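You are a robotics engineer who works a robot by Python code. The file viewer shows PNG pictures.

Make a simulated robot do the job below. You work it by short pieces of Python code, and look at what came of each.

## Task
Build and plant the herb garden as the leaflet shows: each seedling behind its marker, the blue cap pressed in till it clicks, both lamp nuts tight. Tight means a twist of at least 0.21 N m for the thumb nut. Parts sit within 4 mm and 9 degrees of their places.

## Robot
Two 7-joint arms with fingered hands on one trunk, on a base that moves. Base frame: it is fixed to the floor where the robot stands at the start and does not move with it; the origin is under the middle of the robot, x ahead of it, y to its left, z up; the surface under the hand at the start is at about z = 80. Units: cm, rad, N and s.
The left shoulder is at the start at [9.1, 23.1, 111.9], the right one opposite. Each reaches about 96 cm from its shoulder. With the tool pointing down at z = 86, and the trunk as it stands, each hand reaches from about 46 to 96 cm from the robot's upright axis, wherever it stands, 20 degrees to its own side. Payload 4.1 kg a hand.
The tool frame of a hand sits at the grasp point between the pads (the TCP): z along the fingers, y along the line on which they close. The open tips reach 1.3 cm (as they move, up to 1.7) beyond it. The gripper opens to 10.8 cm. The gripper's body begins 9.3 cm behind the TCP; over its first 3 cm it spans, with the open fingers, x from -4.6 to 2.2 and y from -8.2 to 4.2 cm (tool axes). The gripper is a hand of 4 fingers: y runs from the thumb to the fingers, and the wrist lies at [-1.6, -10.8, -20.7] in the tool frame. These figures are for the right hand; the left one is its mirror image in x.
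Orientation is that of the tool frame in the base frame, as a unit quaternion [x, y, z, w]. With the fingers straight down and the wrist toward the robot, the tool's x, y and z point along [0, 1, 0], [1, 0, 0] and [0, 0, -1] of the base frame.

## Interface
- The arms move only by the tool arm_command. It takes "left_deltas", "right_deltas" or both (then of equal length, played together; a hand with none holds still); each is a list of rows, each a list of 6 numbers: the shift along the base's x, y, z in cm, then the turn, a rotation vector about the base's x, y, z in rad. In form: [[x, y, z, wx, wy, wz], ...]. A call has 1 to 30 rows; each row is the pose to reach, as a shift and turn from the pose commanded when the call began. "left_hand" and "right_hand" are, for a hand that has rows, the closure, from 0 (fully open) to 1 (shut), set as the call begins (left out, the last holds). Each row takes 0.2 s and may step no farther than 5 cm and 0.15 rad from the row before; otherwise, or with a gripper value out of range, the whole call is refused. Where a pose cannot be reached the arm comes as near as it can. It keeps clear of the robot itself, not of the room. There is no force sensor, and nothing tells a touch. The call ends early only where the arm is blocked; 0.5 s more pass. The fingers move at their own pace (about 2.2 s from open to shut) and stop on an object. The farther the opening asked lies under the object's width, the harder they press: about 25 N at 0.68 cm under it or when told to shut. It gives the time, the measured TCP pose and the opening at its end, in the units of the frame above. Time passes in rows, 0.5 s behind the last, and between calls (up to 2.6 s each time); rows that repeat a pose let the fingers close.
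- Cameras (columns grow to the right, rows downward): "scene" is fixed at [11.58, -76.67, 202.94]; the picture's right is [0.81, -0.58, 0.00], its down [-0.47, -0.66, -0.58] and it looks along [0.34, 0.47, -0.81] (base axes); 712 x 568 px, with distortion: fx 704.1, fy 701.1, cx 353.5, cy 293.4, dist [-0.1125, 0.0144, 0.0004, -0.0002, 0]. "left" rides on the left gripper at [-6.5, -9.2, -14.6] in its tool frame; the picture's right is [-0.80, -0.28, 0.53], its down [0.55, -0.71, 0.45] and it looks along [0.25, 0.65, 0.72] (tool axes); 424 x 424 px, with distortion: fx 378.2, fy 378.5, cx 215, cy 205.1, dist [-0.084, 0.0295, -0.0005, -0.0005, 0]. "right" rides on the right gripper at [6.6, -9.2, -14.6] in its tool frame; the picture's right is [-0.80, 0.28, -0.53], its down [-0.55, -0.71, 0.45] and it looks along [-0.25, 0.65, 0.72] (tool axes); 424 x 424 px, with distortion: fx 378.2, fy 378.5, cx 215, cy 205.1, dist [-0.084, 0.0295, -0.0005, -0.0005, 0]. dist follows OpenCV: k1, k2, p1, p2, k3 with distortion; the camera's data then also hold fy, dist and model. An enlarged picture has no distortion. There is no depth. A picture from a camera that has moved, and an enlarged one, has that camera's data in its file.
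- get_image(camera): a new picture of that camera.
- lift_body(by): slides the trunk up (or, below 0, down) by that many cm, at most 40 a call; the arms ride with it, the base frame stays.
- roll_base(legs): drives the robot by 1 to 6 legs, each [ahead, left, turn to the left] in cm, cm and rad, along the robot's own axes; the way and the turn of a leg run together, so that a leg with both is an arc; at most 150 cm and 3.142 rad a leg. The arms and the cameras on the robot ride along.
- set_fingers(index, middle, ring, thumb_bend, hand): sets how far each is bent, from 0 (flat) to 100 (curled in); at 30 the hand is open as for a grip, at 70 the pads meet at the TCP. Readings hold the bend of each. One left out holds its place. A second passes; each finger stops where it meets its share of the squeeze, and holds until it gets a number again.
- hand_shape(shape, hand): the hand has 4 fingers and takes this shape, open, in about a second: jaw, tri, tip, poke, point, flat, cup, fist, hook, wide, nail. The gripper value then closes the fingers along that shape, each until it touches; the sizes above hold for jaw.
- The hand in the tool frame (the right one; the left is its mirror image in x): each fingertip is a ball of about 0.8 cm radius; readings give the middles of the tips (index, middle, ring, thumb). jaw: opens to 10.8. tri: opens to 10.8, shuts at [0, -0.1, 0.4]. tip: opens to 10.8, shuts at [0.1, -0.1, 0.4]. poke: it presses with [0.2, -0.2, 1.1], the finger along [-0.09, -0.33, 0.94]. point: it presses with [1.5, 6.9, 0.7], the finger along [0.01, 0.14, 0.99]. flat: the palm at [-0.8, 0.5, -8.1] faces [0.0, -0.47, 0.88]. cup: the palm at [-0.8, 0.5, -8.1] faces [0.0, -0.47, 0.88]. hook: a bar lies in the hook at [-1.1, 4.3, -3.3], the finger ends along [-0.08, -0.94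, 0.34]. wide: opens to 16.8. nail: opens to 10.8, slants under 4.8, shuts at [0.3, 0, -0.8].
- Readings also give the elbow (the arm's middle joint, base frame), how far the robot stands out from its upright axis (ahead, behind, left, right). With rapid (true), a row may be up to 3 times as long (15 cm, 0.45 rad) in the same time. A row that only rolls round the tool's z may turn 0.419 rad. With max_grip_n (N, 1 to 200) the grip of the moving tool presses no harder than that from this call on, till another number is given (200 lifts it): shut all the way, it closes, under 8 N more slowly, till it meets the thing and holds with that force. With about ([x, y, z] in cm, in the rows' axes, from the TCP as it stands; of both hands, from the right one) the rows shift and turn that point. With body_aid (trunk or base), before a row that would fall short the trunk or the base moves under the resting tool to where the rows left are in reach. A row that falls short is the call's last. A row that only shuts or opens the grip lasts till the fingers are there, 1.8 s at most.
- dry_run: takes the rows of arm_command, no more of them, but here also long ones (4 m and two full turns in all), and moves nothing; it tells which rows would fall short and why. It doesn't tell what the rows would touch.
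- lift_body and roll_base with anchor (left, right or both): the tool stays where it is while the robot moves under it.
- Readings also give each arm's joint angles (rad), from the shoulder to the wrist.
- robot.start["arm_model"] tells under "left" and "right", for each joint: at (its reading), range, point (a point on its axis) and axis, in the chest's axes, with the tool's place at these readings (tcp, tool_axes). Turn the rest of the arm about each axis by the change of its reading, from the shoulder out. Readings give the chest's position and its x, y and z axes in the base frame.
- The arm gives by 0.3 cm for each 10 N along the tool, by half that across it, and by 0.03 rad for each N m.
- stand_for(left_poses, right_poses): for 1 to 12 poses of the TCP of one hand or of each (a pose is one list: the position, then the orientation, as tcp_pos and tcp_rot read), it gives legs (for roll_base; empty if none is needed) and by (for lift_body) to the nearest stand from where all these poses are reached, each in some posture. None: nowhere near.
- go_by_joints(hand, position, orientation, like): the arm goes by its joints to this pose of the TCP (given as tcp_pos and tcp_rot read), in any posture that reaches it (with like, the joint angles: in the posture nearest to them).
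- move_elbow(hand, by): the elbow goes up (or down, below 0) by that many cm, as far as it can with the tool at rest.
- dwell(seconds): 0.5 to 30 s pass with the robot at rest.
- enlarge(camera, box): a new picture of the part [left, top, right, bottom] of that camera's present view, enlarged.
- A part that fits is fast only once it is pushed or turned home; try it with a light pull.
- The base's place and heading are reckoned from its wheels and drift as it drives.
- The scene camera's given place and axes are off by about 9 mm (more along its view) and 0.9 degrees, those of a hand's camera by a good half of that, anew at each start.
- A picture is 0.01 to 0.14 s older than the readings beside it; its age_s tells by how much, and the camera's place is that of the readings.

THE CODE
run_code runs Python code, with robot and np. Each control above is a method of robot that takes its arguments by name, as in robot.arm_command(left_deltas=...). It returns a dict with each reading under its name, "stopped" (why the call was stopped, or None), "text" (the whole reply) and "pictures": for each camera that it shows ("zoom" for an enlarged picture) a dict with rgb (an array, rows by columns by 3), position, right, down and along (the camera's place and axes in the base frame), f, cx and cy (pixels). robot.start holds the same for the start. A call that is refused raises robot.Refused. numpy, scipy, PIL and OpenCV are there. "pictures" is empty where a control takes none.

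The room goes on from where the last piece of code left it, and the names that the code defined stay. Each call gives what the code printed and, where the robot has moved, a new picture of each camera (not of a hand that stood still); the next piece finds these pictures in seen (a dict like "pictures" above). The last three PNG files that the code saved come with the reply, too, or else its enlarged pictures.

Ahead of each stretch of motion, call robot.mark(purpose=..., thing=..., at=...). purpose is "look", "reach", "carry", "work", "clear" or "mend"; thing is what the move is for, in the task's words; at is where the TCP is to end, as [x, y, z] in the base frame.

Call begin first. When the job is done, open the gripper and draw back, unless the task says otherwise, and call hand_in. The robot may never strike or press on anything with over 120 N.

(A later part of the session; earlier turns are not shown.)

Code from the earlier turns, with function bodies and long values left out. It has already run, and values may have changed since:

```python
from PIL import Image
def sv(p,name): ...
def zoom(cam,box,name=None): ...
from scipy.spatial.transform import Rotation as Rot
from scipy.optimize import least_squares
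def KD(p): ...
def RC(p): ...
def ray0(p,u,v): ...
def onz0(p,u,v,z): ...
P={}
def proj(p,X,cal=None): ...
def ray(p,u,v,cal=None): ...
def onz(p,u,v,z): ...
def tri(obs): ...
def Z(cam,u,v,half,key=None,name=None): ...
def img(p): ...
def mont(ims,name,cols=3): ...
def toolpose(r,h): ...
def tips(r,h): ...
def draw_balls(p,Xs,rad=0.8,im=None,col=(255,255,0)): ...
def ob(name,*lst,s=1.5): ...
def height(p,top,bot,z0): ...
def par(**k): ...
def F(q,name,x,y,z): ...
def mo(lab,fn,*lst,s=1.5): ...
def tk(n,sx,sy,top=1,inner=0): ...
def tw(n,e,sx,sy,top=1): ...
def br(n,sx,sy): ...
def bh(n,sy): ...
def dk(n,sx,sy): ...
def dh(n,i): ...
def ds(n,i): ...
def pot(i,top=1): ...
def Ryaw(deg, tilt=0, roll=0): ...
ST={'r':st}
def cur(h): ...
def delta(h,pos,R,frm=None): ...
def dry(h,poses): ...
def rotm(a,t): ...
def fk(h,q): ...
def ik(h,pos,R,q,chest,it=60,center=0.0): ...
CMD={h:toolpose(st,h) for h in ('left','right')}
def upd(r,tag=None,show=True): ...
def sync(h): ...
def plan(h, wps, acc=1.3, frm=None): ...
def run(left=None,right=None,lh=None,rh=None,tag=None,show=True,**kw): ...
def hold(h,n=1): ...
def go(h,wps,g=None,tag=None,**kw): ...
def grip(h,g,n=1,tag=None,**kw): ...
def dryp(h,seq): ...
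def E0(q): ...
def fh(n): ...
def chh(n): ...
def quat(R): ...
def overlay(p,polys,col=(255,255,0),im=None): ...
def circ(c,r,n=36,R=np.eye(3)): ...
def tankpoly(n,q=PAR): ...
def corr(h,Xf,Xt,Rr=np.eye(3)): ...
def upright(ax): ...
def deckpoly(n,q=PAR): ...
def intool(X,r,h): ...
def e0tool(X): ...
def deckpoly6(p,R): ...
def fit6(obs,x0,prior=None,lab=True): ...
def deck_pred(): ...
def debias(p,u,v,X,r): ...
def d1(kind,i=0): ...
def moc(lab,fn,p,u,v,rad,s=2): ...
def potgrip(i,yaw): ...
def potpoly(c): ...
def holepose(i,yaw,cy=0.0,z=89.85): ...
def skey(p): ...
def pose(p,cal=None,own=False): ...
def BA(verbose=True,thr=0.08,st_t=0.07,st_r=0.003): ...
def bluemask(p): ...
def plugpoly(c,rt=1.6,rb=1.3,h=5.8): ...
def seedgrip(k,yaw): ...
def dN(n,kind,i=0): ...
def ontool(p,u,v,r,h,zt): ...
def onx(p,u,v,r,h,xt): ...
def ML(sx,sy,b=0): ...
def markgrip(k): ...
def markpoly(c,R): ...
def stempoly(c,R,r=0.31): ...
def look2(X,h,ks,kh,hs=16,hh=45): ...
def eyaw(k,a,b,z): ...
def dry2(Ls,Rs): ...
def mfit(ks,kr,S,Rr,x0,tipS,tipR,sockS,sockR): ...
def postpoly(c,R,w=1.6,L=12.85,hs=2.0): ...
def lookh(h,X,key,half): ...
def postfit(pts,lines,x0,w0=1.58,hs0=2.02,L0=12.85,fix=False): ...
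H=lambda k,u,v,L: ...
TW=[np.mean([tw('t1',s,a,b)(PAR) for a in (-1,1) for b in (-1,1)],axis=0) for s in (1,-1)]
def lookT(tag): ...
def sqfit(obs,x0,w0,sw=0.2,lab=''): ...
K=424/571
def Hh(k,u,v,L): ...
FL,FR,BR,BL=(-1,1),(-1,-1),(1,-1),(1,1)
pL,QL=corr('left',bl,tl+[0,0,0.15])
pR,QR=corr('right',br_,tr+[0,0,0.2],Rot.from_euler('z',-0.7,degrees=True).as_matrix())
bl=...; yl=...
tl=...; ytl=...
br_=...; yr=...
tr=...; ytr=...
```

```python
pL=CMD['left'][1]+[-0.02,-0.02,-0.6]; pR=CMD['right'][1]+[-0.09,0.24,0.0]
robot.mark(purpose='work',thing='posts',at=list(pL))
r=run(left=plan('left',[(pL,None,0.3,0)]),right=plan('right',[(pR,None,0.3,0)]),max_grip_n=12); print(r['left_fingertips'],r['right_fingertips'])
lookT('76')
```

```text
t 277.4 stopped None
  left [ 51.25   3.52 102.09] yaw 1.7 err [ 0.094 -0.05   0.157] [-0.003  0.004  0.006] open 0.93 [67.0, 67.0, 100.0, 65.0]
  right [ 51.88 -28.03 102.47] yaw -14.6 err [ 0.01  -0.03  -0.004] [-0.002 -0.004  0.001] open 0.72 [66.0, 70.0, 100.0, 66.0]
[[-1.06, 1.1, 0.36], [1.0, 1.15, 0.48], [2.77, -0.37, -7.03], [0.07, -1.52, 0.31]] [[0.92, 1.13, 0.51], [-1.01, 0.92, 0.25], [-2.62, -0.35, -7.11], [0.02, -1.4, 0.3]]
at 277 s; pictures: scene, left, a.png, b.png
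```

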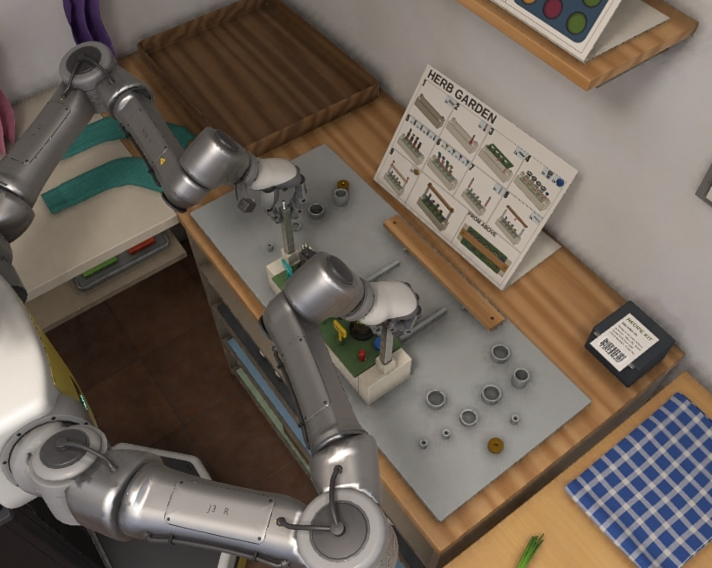

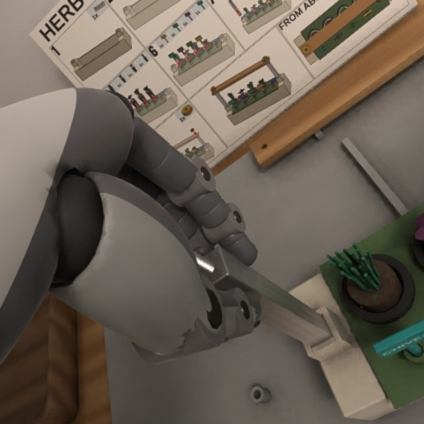

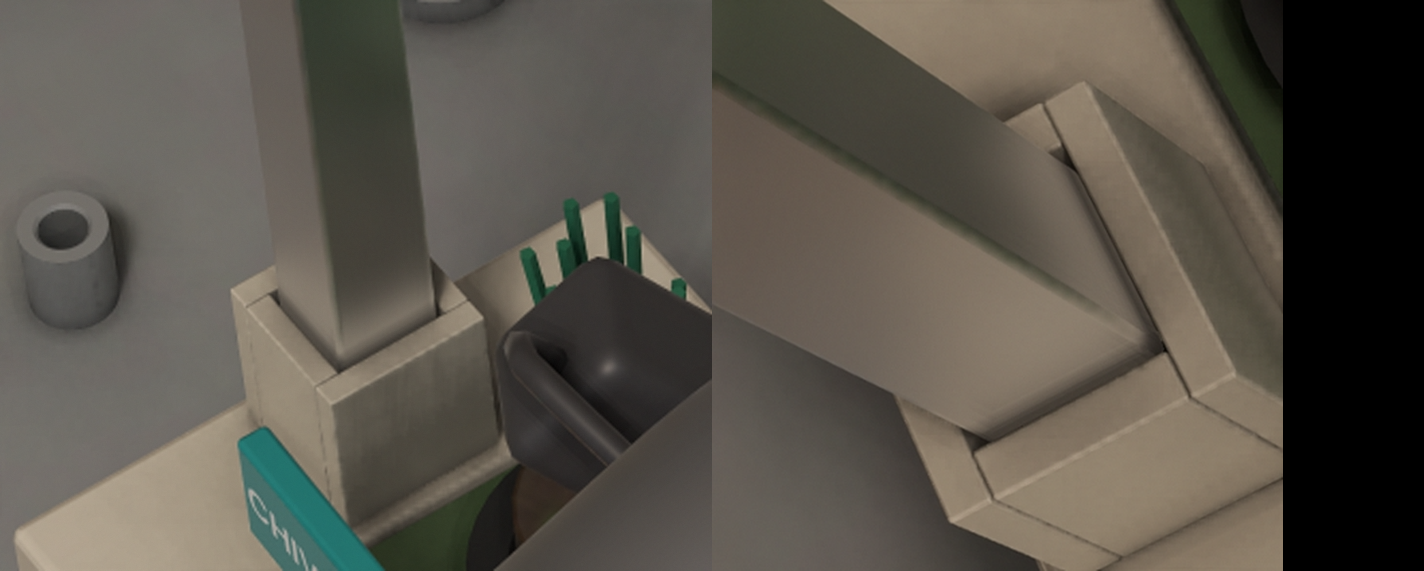

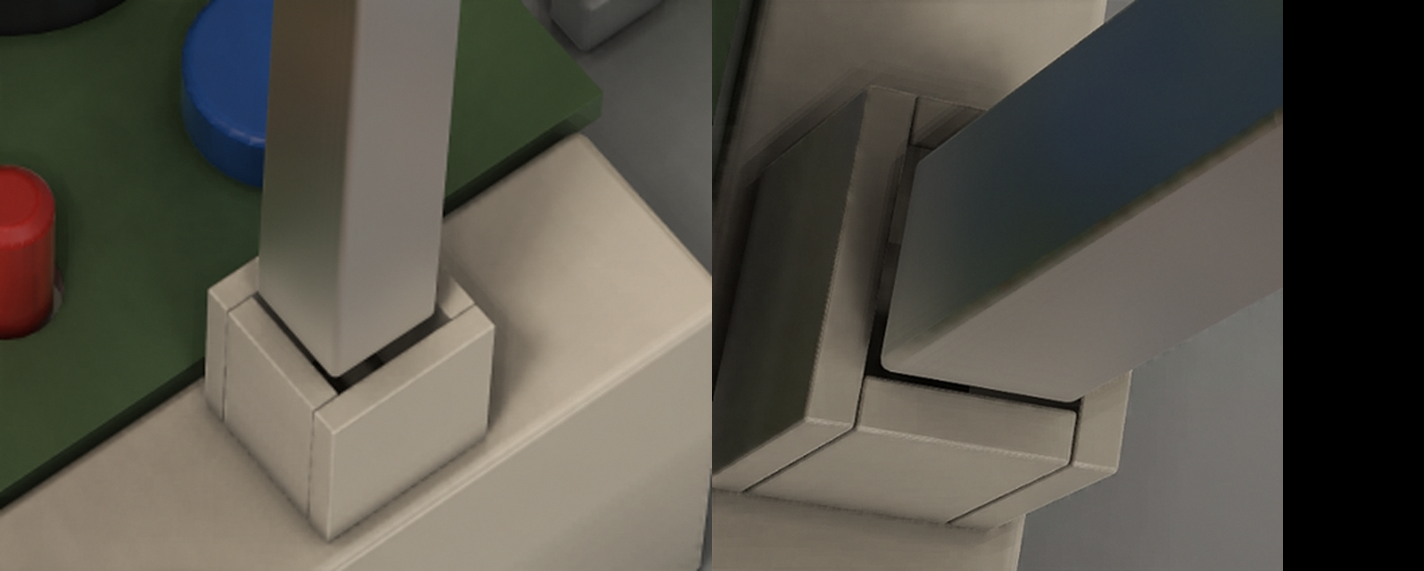

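```python
br_,yr=sqfit([('s76r',257,293,FL),('s76r',336,381,FR),('s76r',436,313,BR),Hh('r76_a',918,158,BL),Hh('r76_a',879,368,FL),Hh('r76_a',1075,403,FR)],TW[1],1.6,lab='postR')
tr,ytr=sqfit([('s76r',253,296,FL),('s76r',337,395,FR),('s76r',451,318,BR),Hh('r76_a',911,144,BL),Hh('r76_a',865,376,FL),Hh('r76_a',1077,412,FR)],TW[1],1.7,lab='towR')
d=tr-br_; print(d,ytr-yr)
if np.abs(d[:2]).max()<0.1:
    pL=CMD['left'][1]+[0,0,-2.7]; pR=CMD['right'][1]+[d[0],d[1],d[2]-0.45]
    robot.mark(purpose='work',thing='posts',at=list(pL))
    r=run(left=plan('left',[(pL,None,0.7,0)]),right=plan('right',[(pR,None,0.2,0)]),max_grip_n=12); print(r['left_fingertips'],r['right_fingertips'])
    lookT('77')
```

```text
postR [ 51.848 -27.743  91.448] yaw 0.8 w 1.555 res [ 0.08 -0.08  0.05 -0.04  0.08 -0.02 -0.01  0.08 -0.03  0.06 -0.04  0.08]
towR [ 51.9   -27.767  91.308] yaw 0.5 w 1.715 res [ 0.07 -0.07  0.07 -0.06  0.06  0.   -0.02  0.07 -0.03  0.04 -0.02  0.09]
[ 0.052 -0.024 -0.14 ] -0.3057842920247753
t 278.8 stopped None
  left [51.38  3.56 99.55] yaw 1.8 err [ 0.224 -0.01   0.317] [-0.003  0.004  0.007] open 1.0 [68.0, 67.0, 100.0, 65.0]
  right [ 51.8  -27.97 101.8 ] yaw -14.6 err [-0.122  0.054 -0.084] [-0.002 -0.004  0.001] open 0.62 [66.0, 70.0, 100.0, 66.0]
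[[-1.06, 1.1, 0.36], [0.99, 1.11, 0.35], [2.77, -0.37, -7.03], [-0.02, -1.59, 0.35]] [[1.15, 1.12, 0.43], [-0.96, 0.83, 0.45], [-2.62, -0.35, -7.11], [0.02, -1.4, 0.3]]
at 279 s; pictures: scene, right, left, a.png, b.png
```

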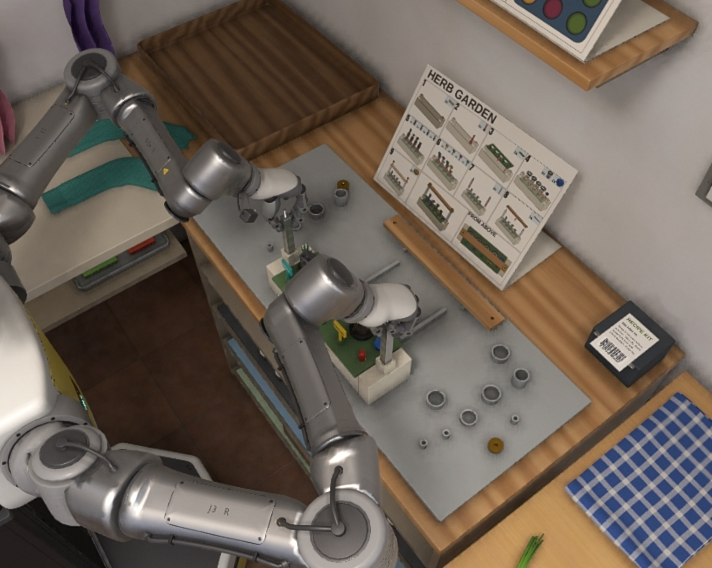

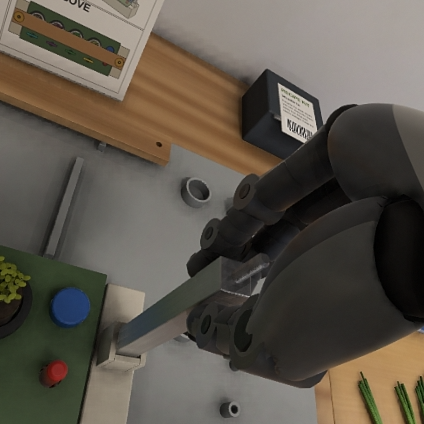

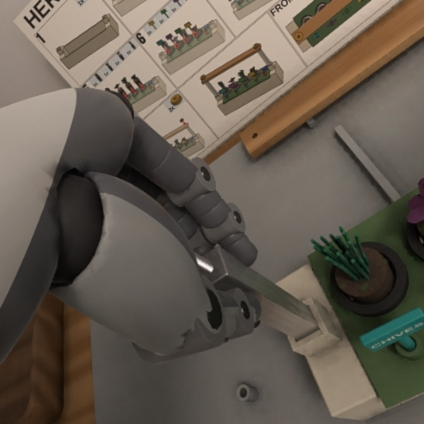

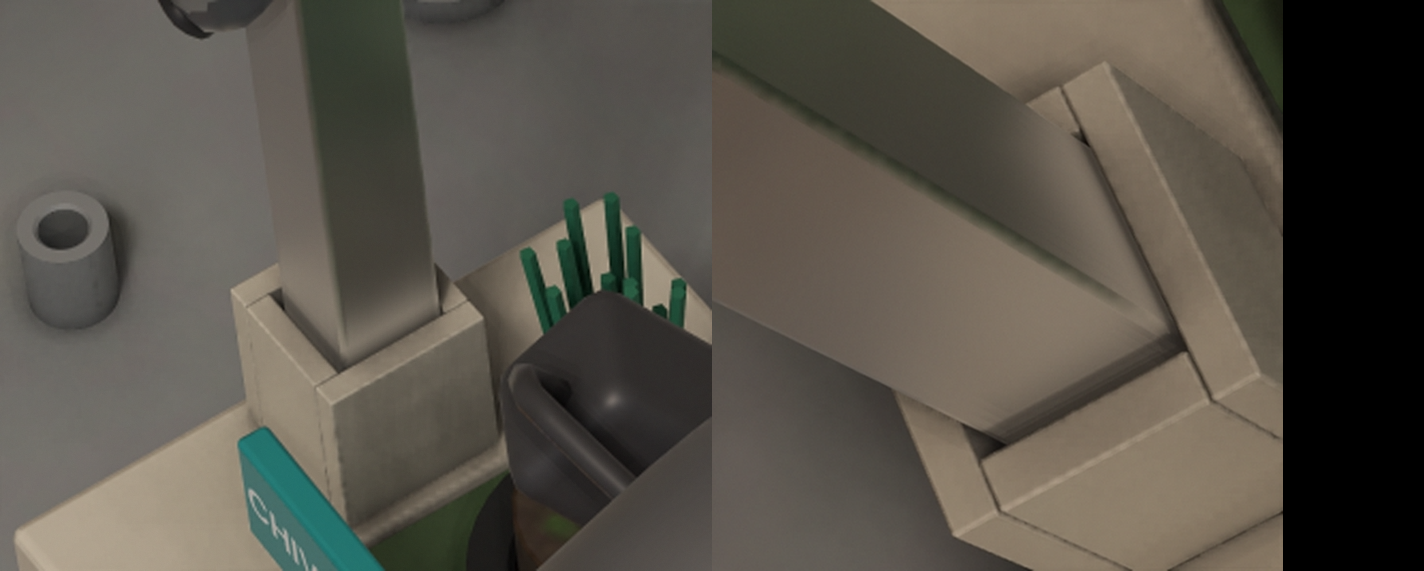

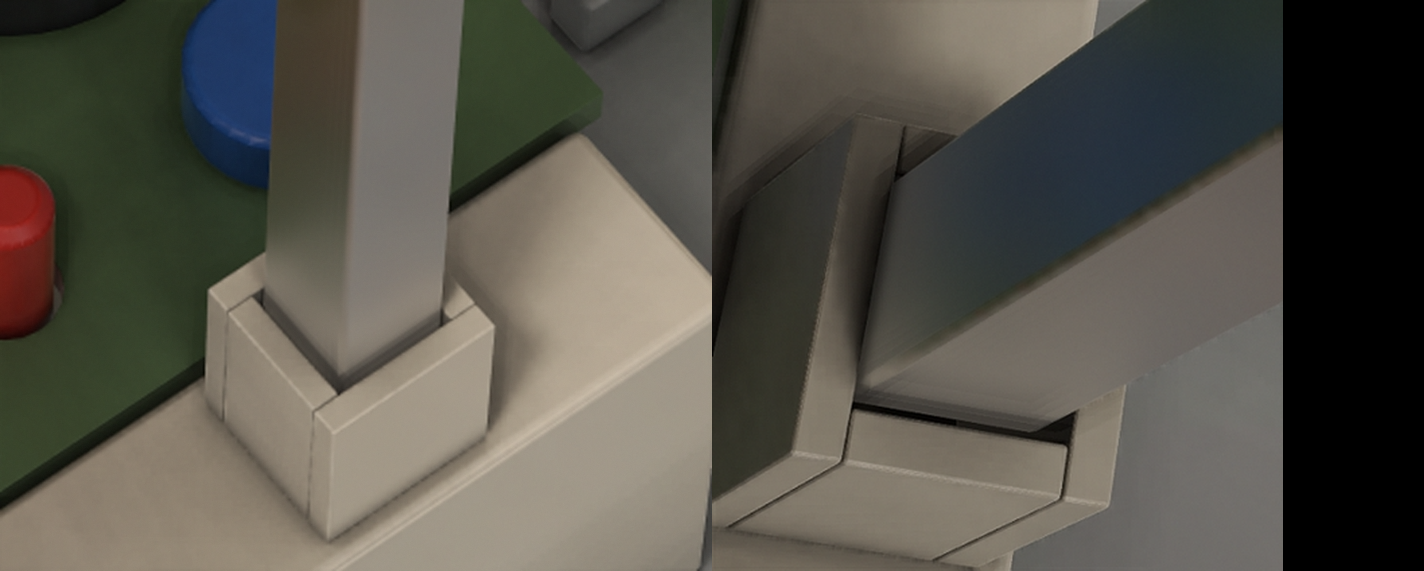

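```python
pR=CMD['right'][1]+[0.03,0,-2.7]; pL=CMD['left'][1]+[-0.08,0,0]
robot.mark(purpose='work',thing='posts',at=list(pR))
r=run(left=plan('left',[(pL,None,0.7,0)]),right=plan('right',[(pR,None,0.7,0)]),max_grip_n=12); print(r['left_fingertips'],r['right_fingertips'])
a=Z('left',175,85,75,'l78_l'); img(a).resize((848,848),Image.LANCZOS).save('a.png')
ps=dict(robot.get_image(camera='scene')['pictures']['scene']); ps['cam']='scene'; P['s78']=ps
a=Z('scene',465,215,55,'s78_l'); img(a).save('b.png')
u=proj(ps,TW[0]+[0,0,6]); a=Z('scene',u[0],u[1],32,'s78_a'); u=proj(ps,TW[1]+[0,0,5]); b=Z('scene',u[0],u[1],32,'s78_b'); mont([a,b],'c.png',2)
```

```text
t 280.1 stopped None
  left [51.06  3.46 99.57] yaw 1.8 err [-0.016 -0.11   0.337] [-0.001  0.003  0.007] open 0.98 [68.0, 67.0, 100.0, 65.0]
  right [ 51.9  -27.9   99.46] yaw -14.4 err [-0.052  0.124  0.276] [ 0.002 -0.009  0.003] open 0.75 [66.0, 70.0, 100.0, 65.0]
[[-1.06, 1.1, 0.36], [0.99, 1.11, 0.35], [2.77, -0.37, -7.03], [-0.02, -1.59, 0.35]] [[0.98, 1.08, 0.51], [-0.98, 0.9, 0.3], [-2.62, -0.35, -7.11], [0.02, -1.4, 0.3]]
at 280 s; pictures: scene, right, a.png, b.png, c.png
```

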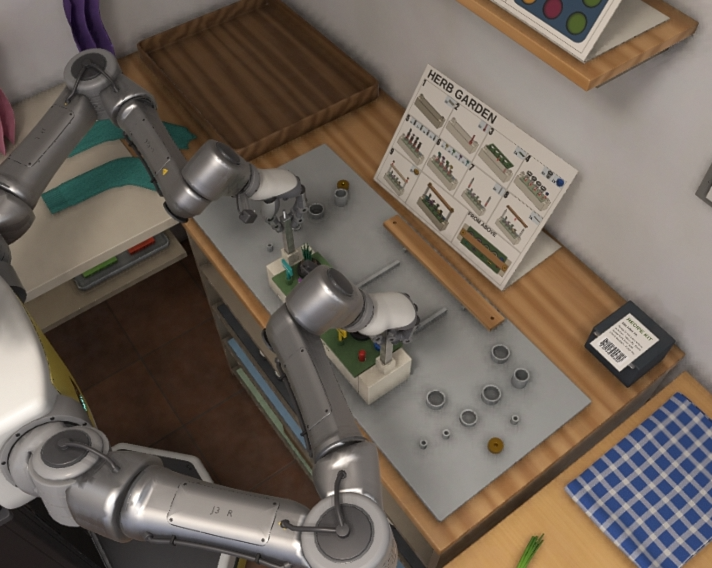

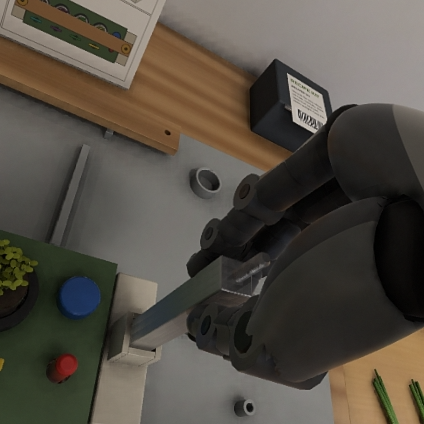

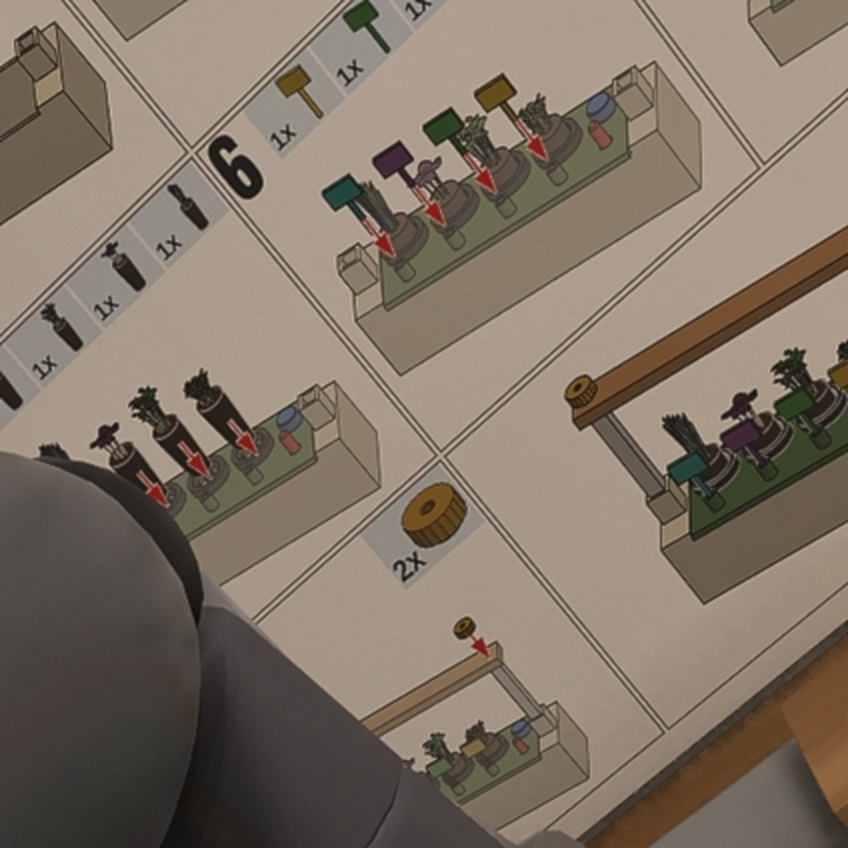

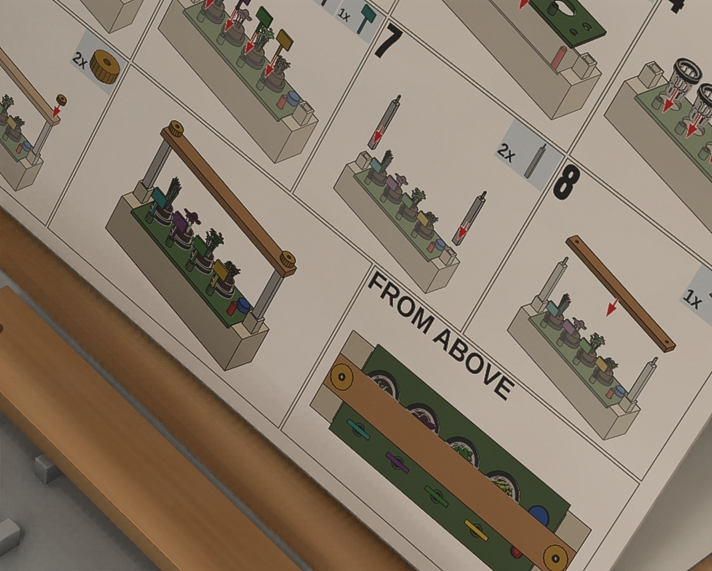

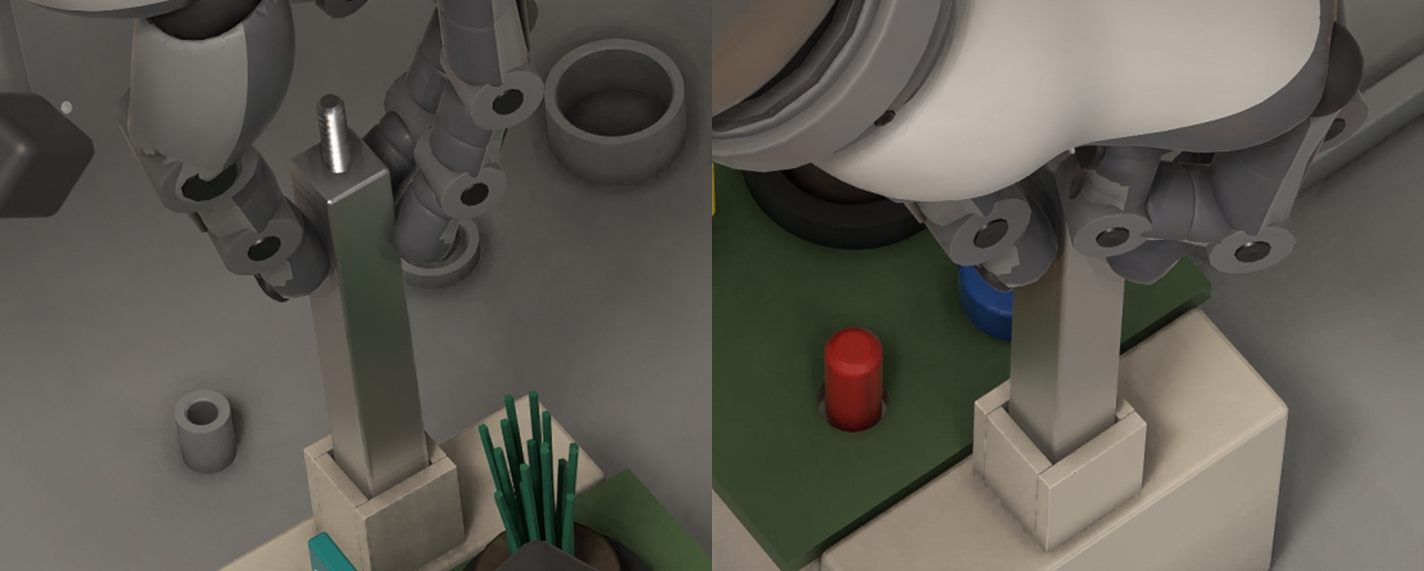

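```python
Rb=Rot.from_euler('z',1.66,degrees=True).as_matrix(); cb=np.array([76.97,-13.45,83.7])
HL=cb+Rb@[0,15.6,0]; HR=cb+Rb@[0,-15.6,0]; print(HL,HR)
u=proj(ps,HL); a=Z('scene',u[0],u[1],22,'s78_c'); u=proj(ps,HR); b=Z('scene',u[0],u[1],22,'s78_d')
c_=lookh('left',HL,'l78',45); d=lookh('right',HR,'r78',45)
def barpoly(c,R,L=34.35,W=3.94,T=1.2):
    q=[(-1,-1),(1,-1),(1,1),(-1,1),(-1,-1)]; f=lambda a,b,z:c+R@np.array([a*W/2,b*L/2,z])
    return [[f(a,b,0) for a,b in q],[f(a,b,-T) for a,b in q],circ(c+R@[0,15.6,0],0.33,24,R),circ(c+R@[0,-15.6,0],0.33,24,R)]
pol=barpoly(cb,Rb)
mont([overlay(a,pol,(255,0,0)),overlay(c_,pol,(255,0,0)).resize((571,571),Image.LANCZOS)],'a.png',2)
mont([overlay(b,pol,(255,0,0)),overlay(d,pol,(255,0,0)).resize((571,571),Image.LANCZOS)],'b.png',2)
# leaflet corners
print('bottom right',tri([('s78',504,289),('r78',130,86)]),'bottom left (on z=81)',onz(P['s78'],374,179,81.0))
print('top left',tri([('s78',429,65),('l78',7,22)]))
mont([img(P['l78']),img(P['r78'])],'c.png',2)
```

```text
[76.518  2.143 83.7  ] [ 77.422 -29.043  83.7  ]
bottom right (array([ 85.947, -23.778,  80.681]), [0.043, 0.043]) bottom left (on z=81) [82.163 17.685 81.   ]
top left (array([ 97.091,  19.314, 106.733]), [0.605, 0.605])
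at 280 s; pictures: a.png, b.png, c.png
```

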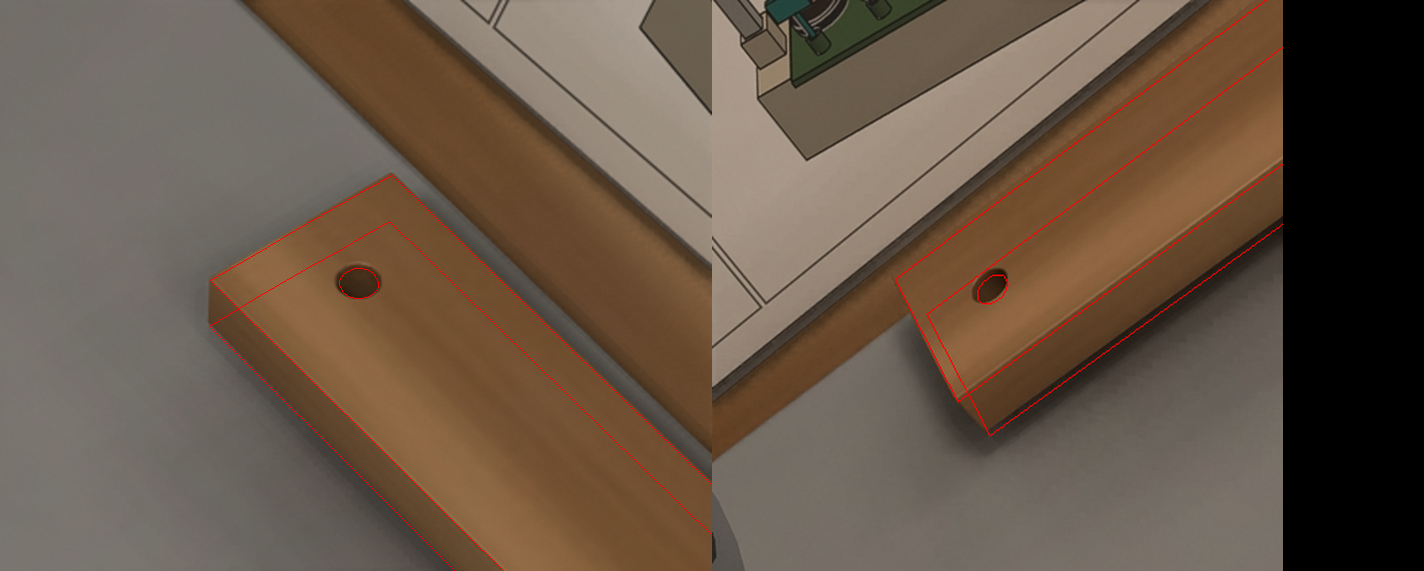

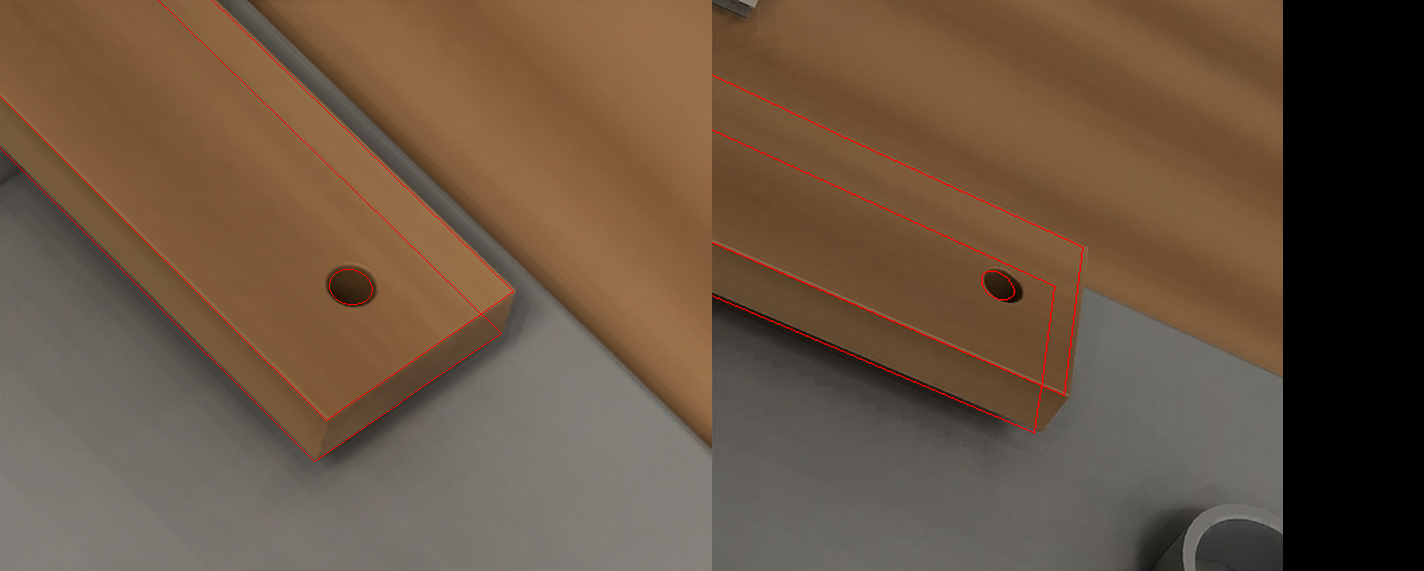

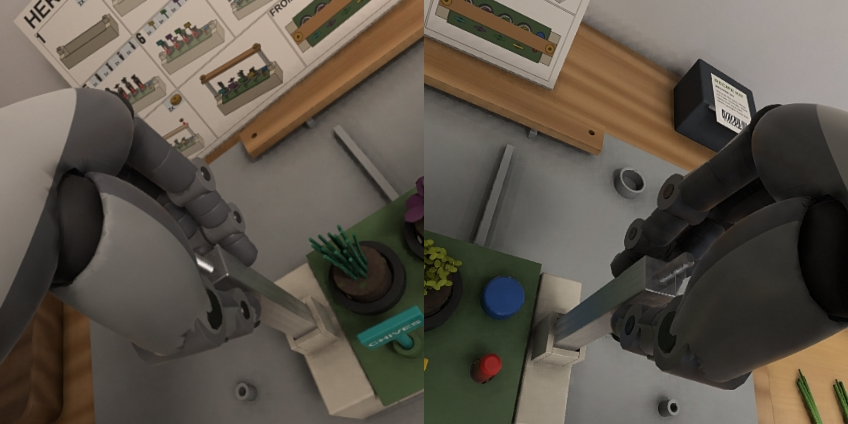

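```python
pl=CMD['left'][1]; pr=CMD['right'][1]; Ql=CMD['left'][0]; Qr=CMD['right'][0]
Ls=[(pl+[0.05,0,0.25],Ql)]*2+plan('left',[(pl+[0.05,0,5.0],None,2,1),(pl+[0.5,0,7.3],Ryaw(1.66),2,0)],frm=(Ql,pl+[0.05,0,0.25]))
Rs=[(pr+[0,0,0.25],Qr)]*2+plan('right',[(pr+[0,0,5.0],None,2,1),(pr+[0.5,0,7.3],Ryaw(-6),2,0)],frm=(Qr,pr+[0,0,0.25]))
robot.mark(purpose='clear',thing='posts',at=list(pr+[0.5,0,7.3]))
r=run(left=Ls,right=Rs,lh=0.46,rh=0.46,max_grip_n=12)
ps=dict(robot.get_image(camera='scene')['pictures']['scene']); ps['cam']='scene'; P['s79']=ps
for i,h in enumerate(('left','right')):
    X=TW[i]+[0,0,6]; u=proj(ps,X); a=Z('scene',u[0],u[1],30,'s79'+h[0]); b=lookh(h,TW[i]+[0,0,7],h[0]+'79',62)
    mont([img(a),img(b).resize((571,571),Image.LANCZOS)],'ab'[i]+'.png',2)
```

```text
t 282.2 stopped None
  left [ 51.68   3.61 106.73] yaw 1.6 err [0.104 0.04  0.197] [ 0.    -0.003 -0.001] open 5.72 [49.0, 49.0, 95.0, 49.0]
  right [ 52.46 -27.97 106.4 ] yaw -6.0 err [ 0.008  0.054 -0.084] [-0.003 -0.006 -0.   ] open 5.79 [48.0, 48.0, 95.0, 49.0]
at 282 s; pictures: scene, right, left, a.png, b.png
```

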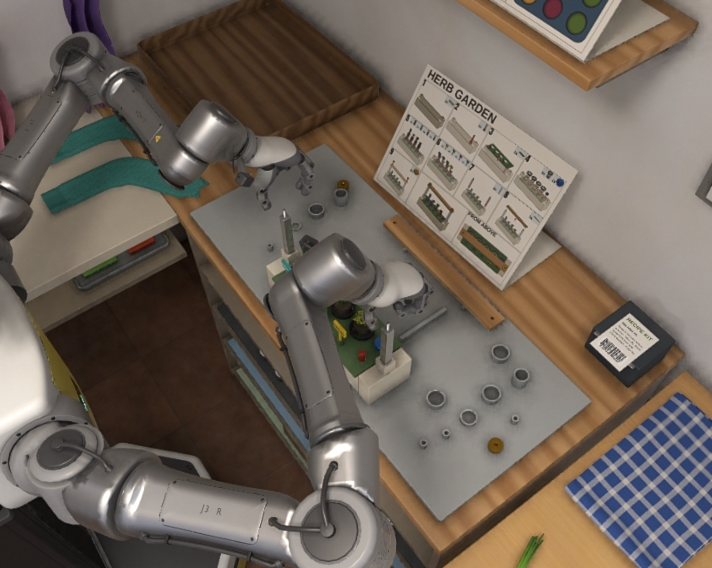

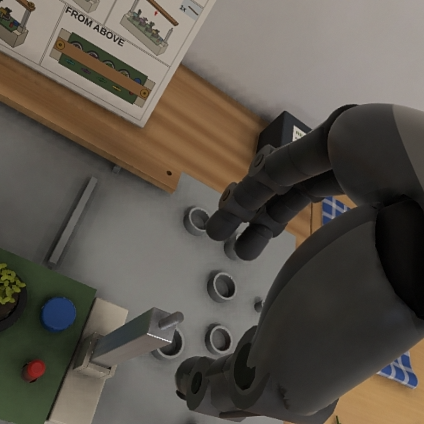

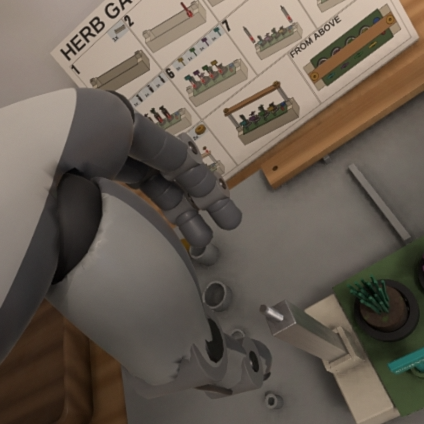

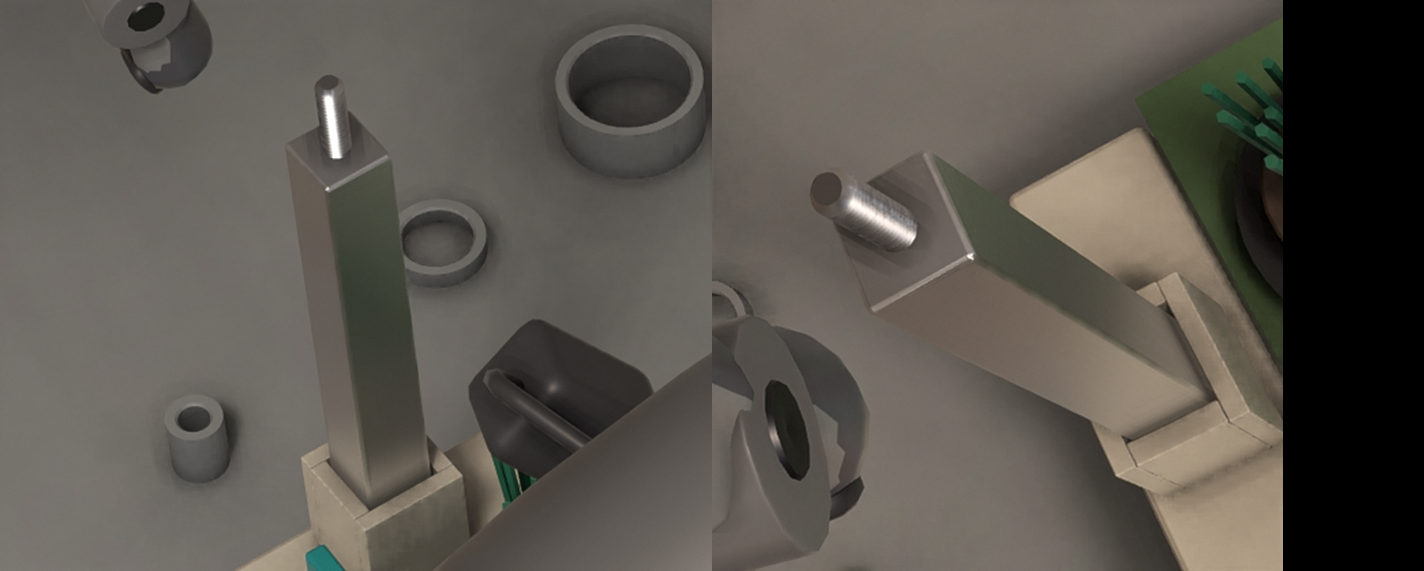

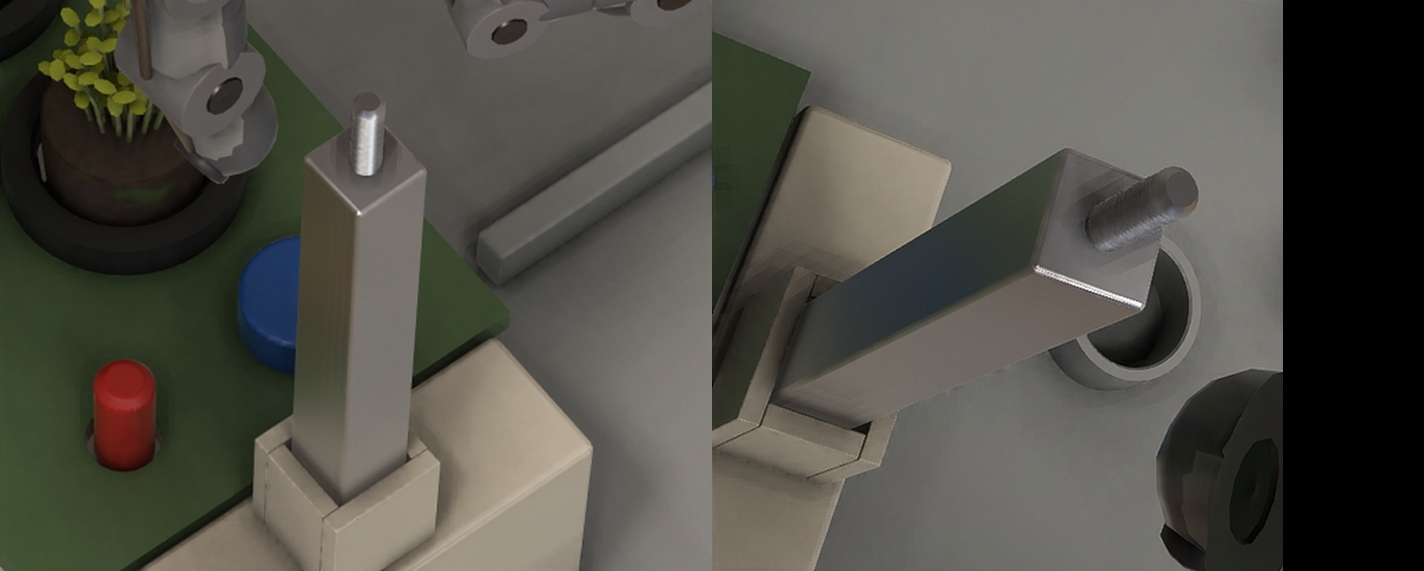

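```python
STL,e=tri([('s79l',329,83),Hh('l79_a',826,189,0)[:3]]); STR,e2=tri([('s79r',369,103),Hh('r79_a',1183,188,0)[:3]]); print(STL,e,STR,e2,np.linalg.norm(STL-STR))
print(onz(P['s79l'],329,83,103.2),onz(P['s79r'],369,103,103.2))
tl,_=sqfit([('s79l',302,458,(-1,1,2.46)),('s79l',361,520,(-1,-1,2.46)),('s79l',463,477,(1,-1,2.46)),Hh('l79_a',1176,272,(1,-1,2.46)),Hh('l79_a',1249,411,(-1,-1,2.46)),Hh('l79_a',1117,478,(-1,1,2.46))],TW[0],1.7,lab='towL')
tr,_=sqfit([('s79r',254,440,(-1,1,2.46)),('s79r',334,531,(-1,-1,2.46)),('s79r',440,462,(1,-1,2.46)),Hh('r79_a',795,266,(1,1,2.46)),Hh('r79_a',741,419,(-1,1,2.46)),Hh('r79_a',880,466,(-1,-1,2.46))],TW[1],1.7,lab='towR')
print(STL-tl,STR-tr)
Q=Ryaw(1.66)
gL=HL+Rb@[0,-0.35,-0.3]; gR=HR+Rb@[0,0.35,-0.3]
Ls=plan('left',[([60,3,105.5],Q,4,4),(gL+[-1,0,9],Q,4.2,4),(gL+[0,0,3],Q,3,1),(gL,Q,1.3,0)])
Rs=plan('right',[([61,-28.3,105.5],Q,4,4),(gR+[-1,0,9],Q,4.2,4),(gR+[0,0,3],Q,3,1),(gR,Q,1.3,0)])
print(len(Ls),len(Rs)); dry2(Ls,Rs)
```

```text
[ 50.997   3.492 103.423] [0.018, 0.018] [ 51.873 -27.74  103.43 ] [0.018, 0.018] 31.244205011426295
[ 51.104   3.683 103.2  ] [ 51.985 -27.622 103.2  ]
towL [50.921  3.398 91.433] yaw 1.2 w 1.7 res [-0.05 -0.06  0.02  0.18 -0.08 -0.06  0.   -0.03 -0.   -0.01 -0.03 -0.08]
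towR [ 51.802 -27.734  91.283] yaw 1.9 w 1.7 res [ 0.01 -0.    0.02  0.01 -0.05  0.    0.03  0.02 -0.03 -0.01  0.01 -0.02]
[ 0.077  0.094 11.99 ] [ 0.071 -0.006 12.147]
14 14
every row is in reach
at 282 s; pictures: scene
```

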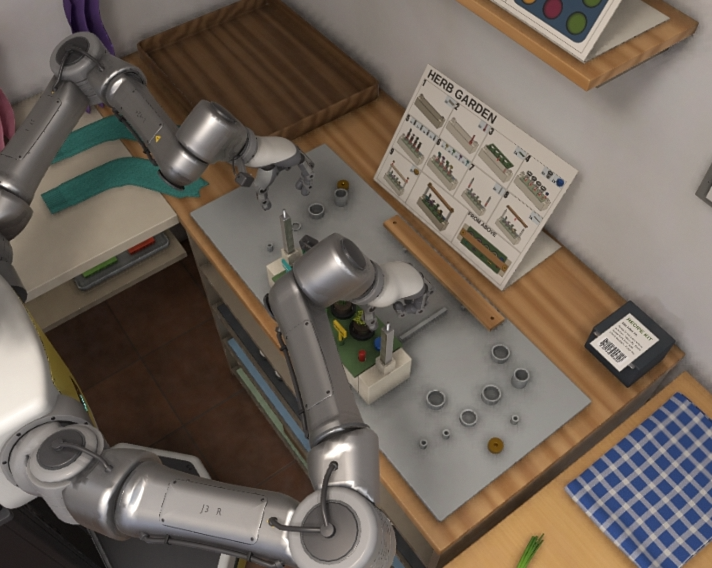

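```python
X=onz(P['s73_d'],1077-712,208,91.25)
def zon(k,u,v,X):
    zs=np.arange(-5,0.01,0.01); e=[np.linalg.norm(proj(P[k],X+[0,0,z])-(u,v)) for z in zs]; i=int(np.argmin(e)); return round(zs[i],2),round(e[i],1)
print('floor',zon('s73_d',1070-712,318,X))
X=onz(P['s73_d'],1042-712,419,91.25); print('outer',zon('s73_d',1043-712,526,X))
# post length showing above the tower, scene camera alone
for k,top,bot,Xc in (('s79r',(359,216),(342,503),TW[1]),('s79l',(328,192),(369,507),TW[0])):
    Xb=onz(P[k],*bot,91.25); zs=np.arange(8,12,0.01); e=[np.linalg.norm(proj(P[k],Xb+[0.04,0.04,z])-top) for z in zs]; print(k,zs[np.argmin(e)],min(e))
img(P['s73_d']).resize((1424,1142),Image.LANCZOS).crop((300,300,1100,1100)).save('a.png')
```

```text
floor (np.float64(-2.74), np.float64(0.8))
outer (np.float64(-2.72), np.float64(6.6))
s79r 10.209999999999953 1.1336636218680003
s79l 10.129999999999955 2.1856553094847433
at 282 s; pictures: a.png
```

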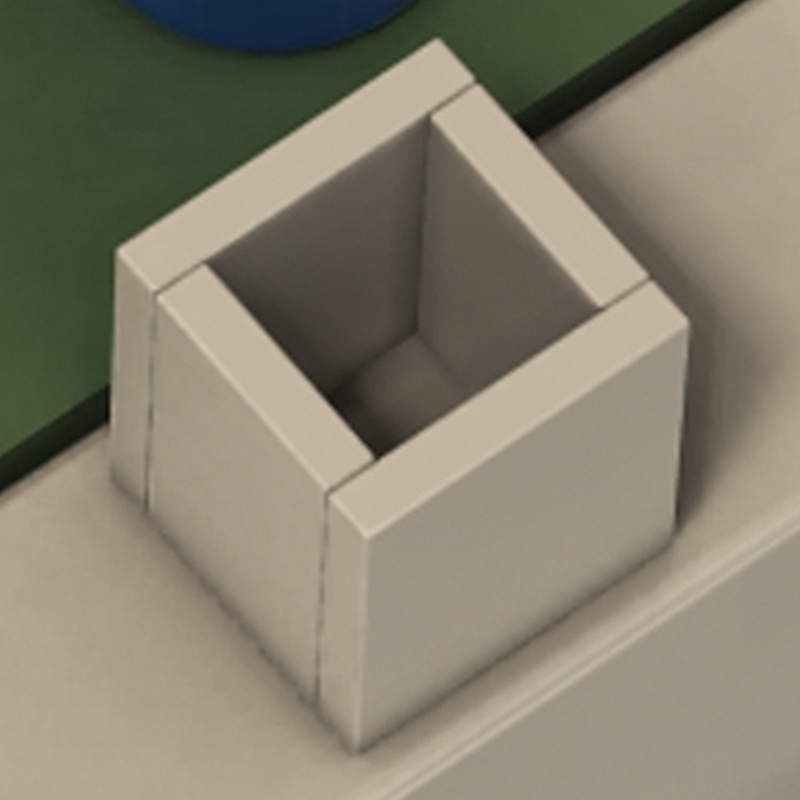

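```python
def chest(): return np.array(ST['r']['chest position'])
def qof(h,r=None): return np.array((r or ST['r'])[h+'_joint angles'])
im=img(P['s79']).resize((712,568))
for h in ('left','right'):
    p,R,A,Pp=fk(h,qof(h)); print(h,(Pp+chest()).round(1))
    im=overlay(P['s79'],[np.r_[Pp,[p]]+chest()]+list(Pp+chest()),(255,0,0),im)
im.resize((1424,1136),Image.LANCZOS).save('a.png')
def track(h,seq,q=None):
    q=qof(h) if q is None else q; out=[]
    for p,R in seq:
        q,e,mg,Pp=ik(h,p,R,q,chest()); out.append((q,e,mg,Pp,p))
    return out
def segd(a,b,c,d):
    t=np.linspace(0,1,60)[:,None]; X=a+t*(b-a); Y=c+t*(d-c); return np.linalg.norm(X[:,None]-Y[None],axis=2).min()
def clear(Pp):
    return min(segd(Pp[i],Pp[i+1],S,S-[0,0,12]) for i in (3,4,5) for S in (STL,STR))
for h,seq in (('left',Ls),('right',Rs)):
    o=track(h,seq); print(h,[round(clear(x[3]),1) for x in o]); print(o[-1][0],o[-1][1],o[-1][3][3:].round(1))
```

```text
left [[ -2.5  12.  110.8]
 [ -0.3  18.7 113.1]
 [  8.7  25.2 116.1]
 [ 31.3  37.9 123.5]
 [ 34.5  27.4 124.2]
 [ 40.1   4.9 127.7]
 [ 43.5   5.  123.4]]
right [[ -2.5 -21.1 110.9]
 [ -0.3 -27.8 112.9]
 [  5.8 -37.1 115.6]
 [ 22.7 -57.1 122.5]
 [ 28.8 -48.  123.5]
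 [ 40.8 -28.3 127.5]
 [ 44.1 -28.7 123.1]]
left [np.float64(20.2), np.float64(19.3), np.float64(18.3), np.float64(17.0), np.float64(15.5), np.float64(15.0), np.float64(14.3), np.float64(12.8), np.float64(11.0), np.float64(9.9), np.float64(9.3), np.float64(8.8), np.float64(8.5), np.float64(8.3)]
[ 1.39   0.428 -1.399  1.021  0.956 -1.014  1.109] 4.119471970655385e-05 [[ 37.5  22.5 107.1]
 [ 46.7  16.7 104.9]
 [ 65.7   3.1 104.1]
 [ 69.    3.2  99.7]]
right [np.float64(20.1), np.float64(19.3), np.float64(18.4), np.float64(17.2), np.float64(15.8), np.float64(15.3), np.float64(14.7), np.float64(13.0), np.float64(11.2), np.float64(9.9), np.float64(9.3), np.float64(8.8), np.float64(8.4), np.float64(8.2)]
[ 1.295  0.716 -1.336  1.1    1.079 -0.881  0.805] 3.6175668121925194e-05 [[ 34.7 -42.8 107.5]
 [ 44.9 -39.2 105.5]
 [ 66.6 -30.6 104.1]
 [ 70.  -30.5  99.7]]
at 282 s; pictures: a.png
```

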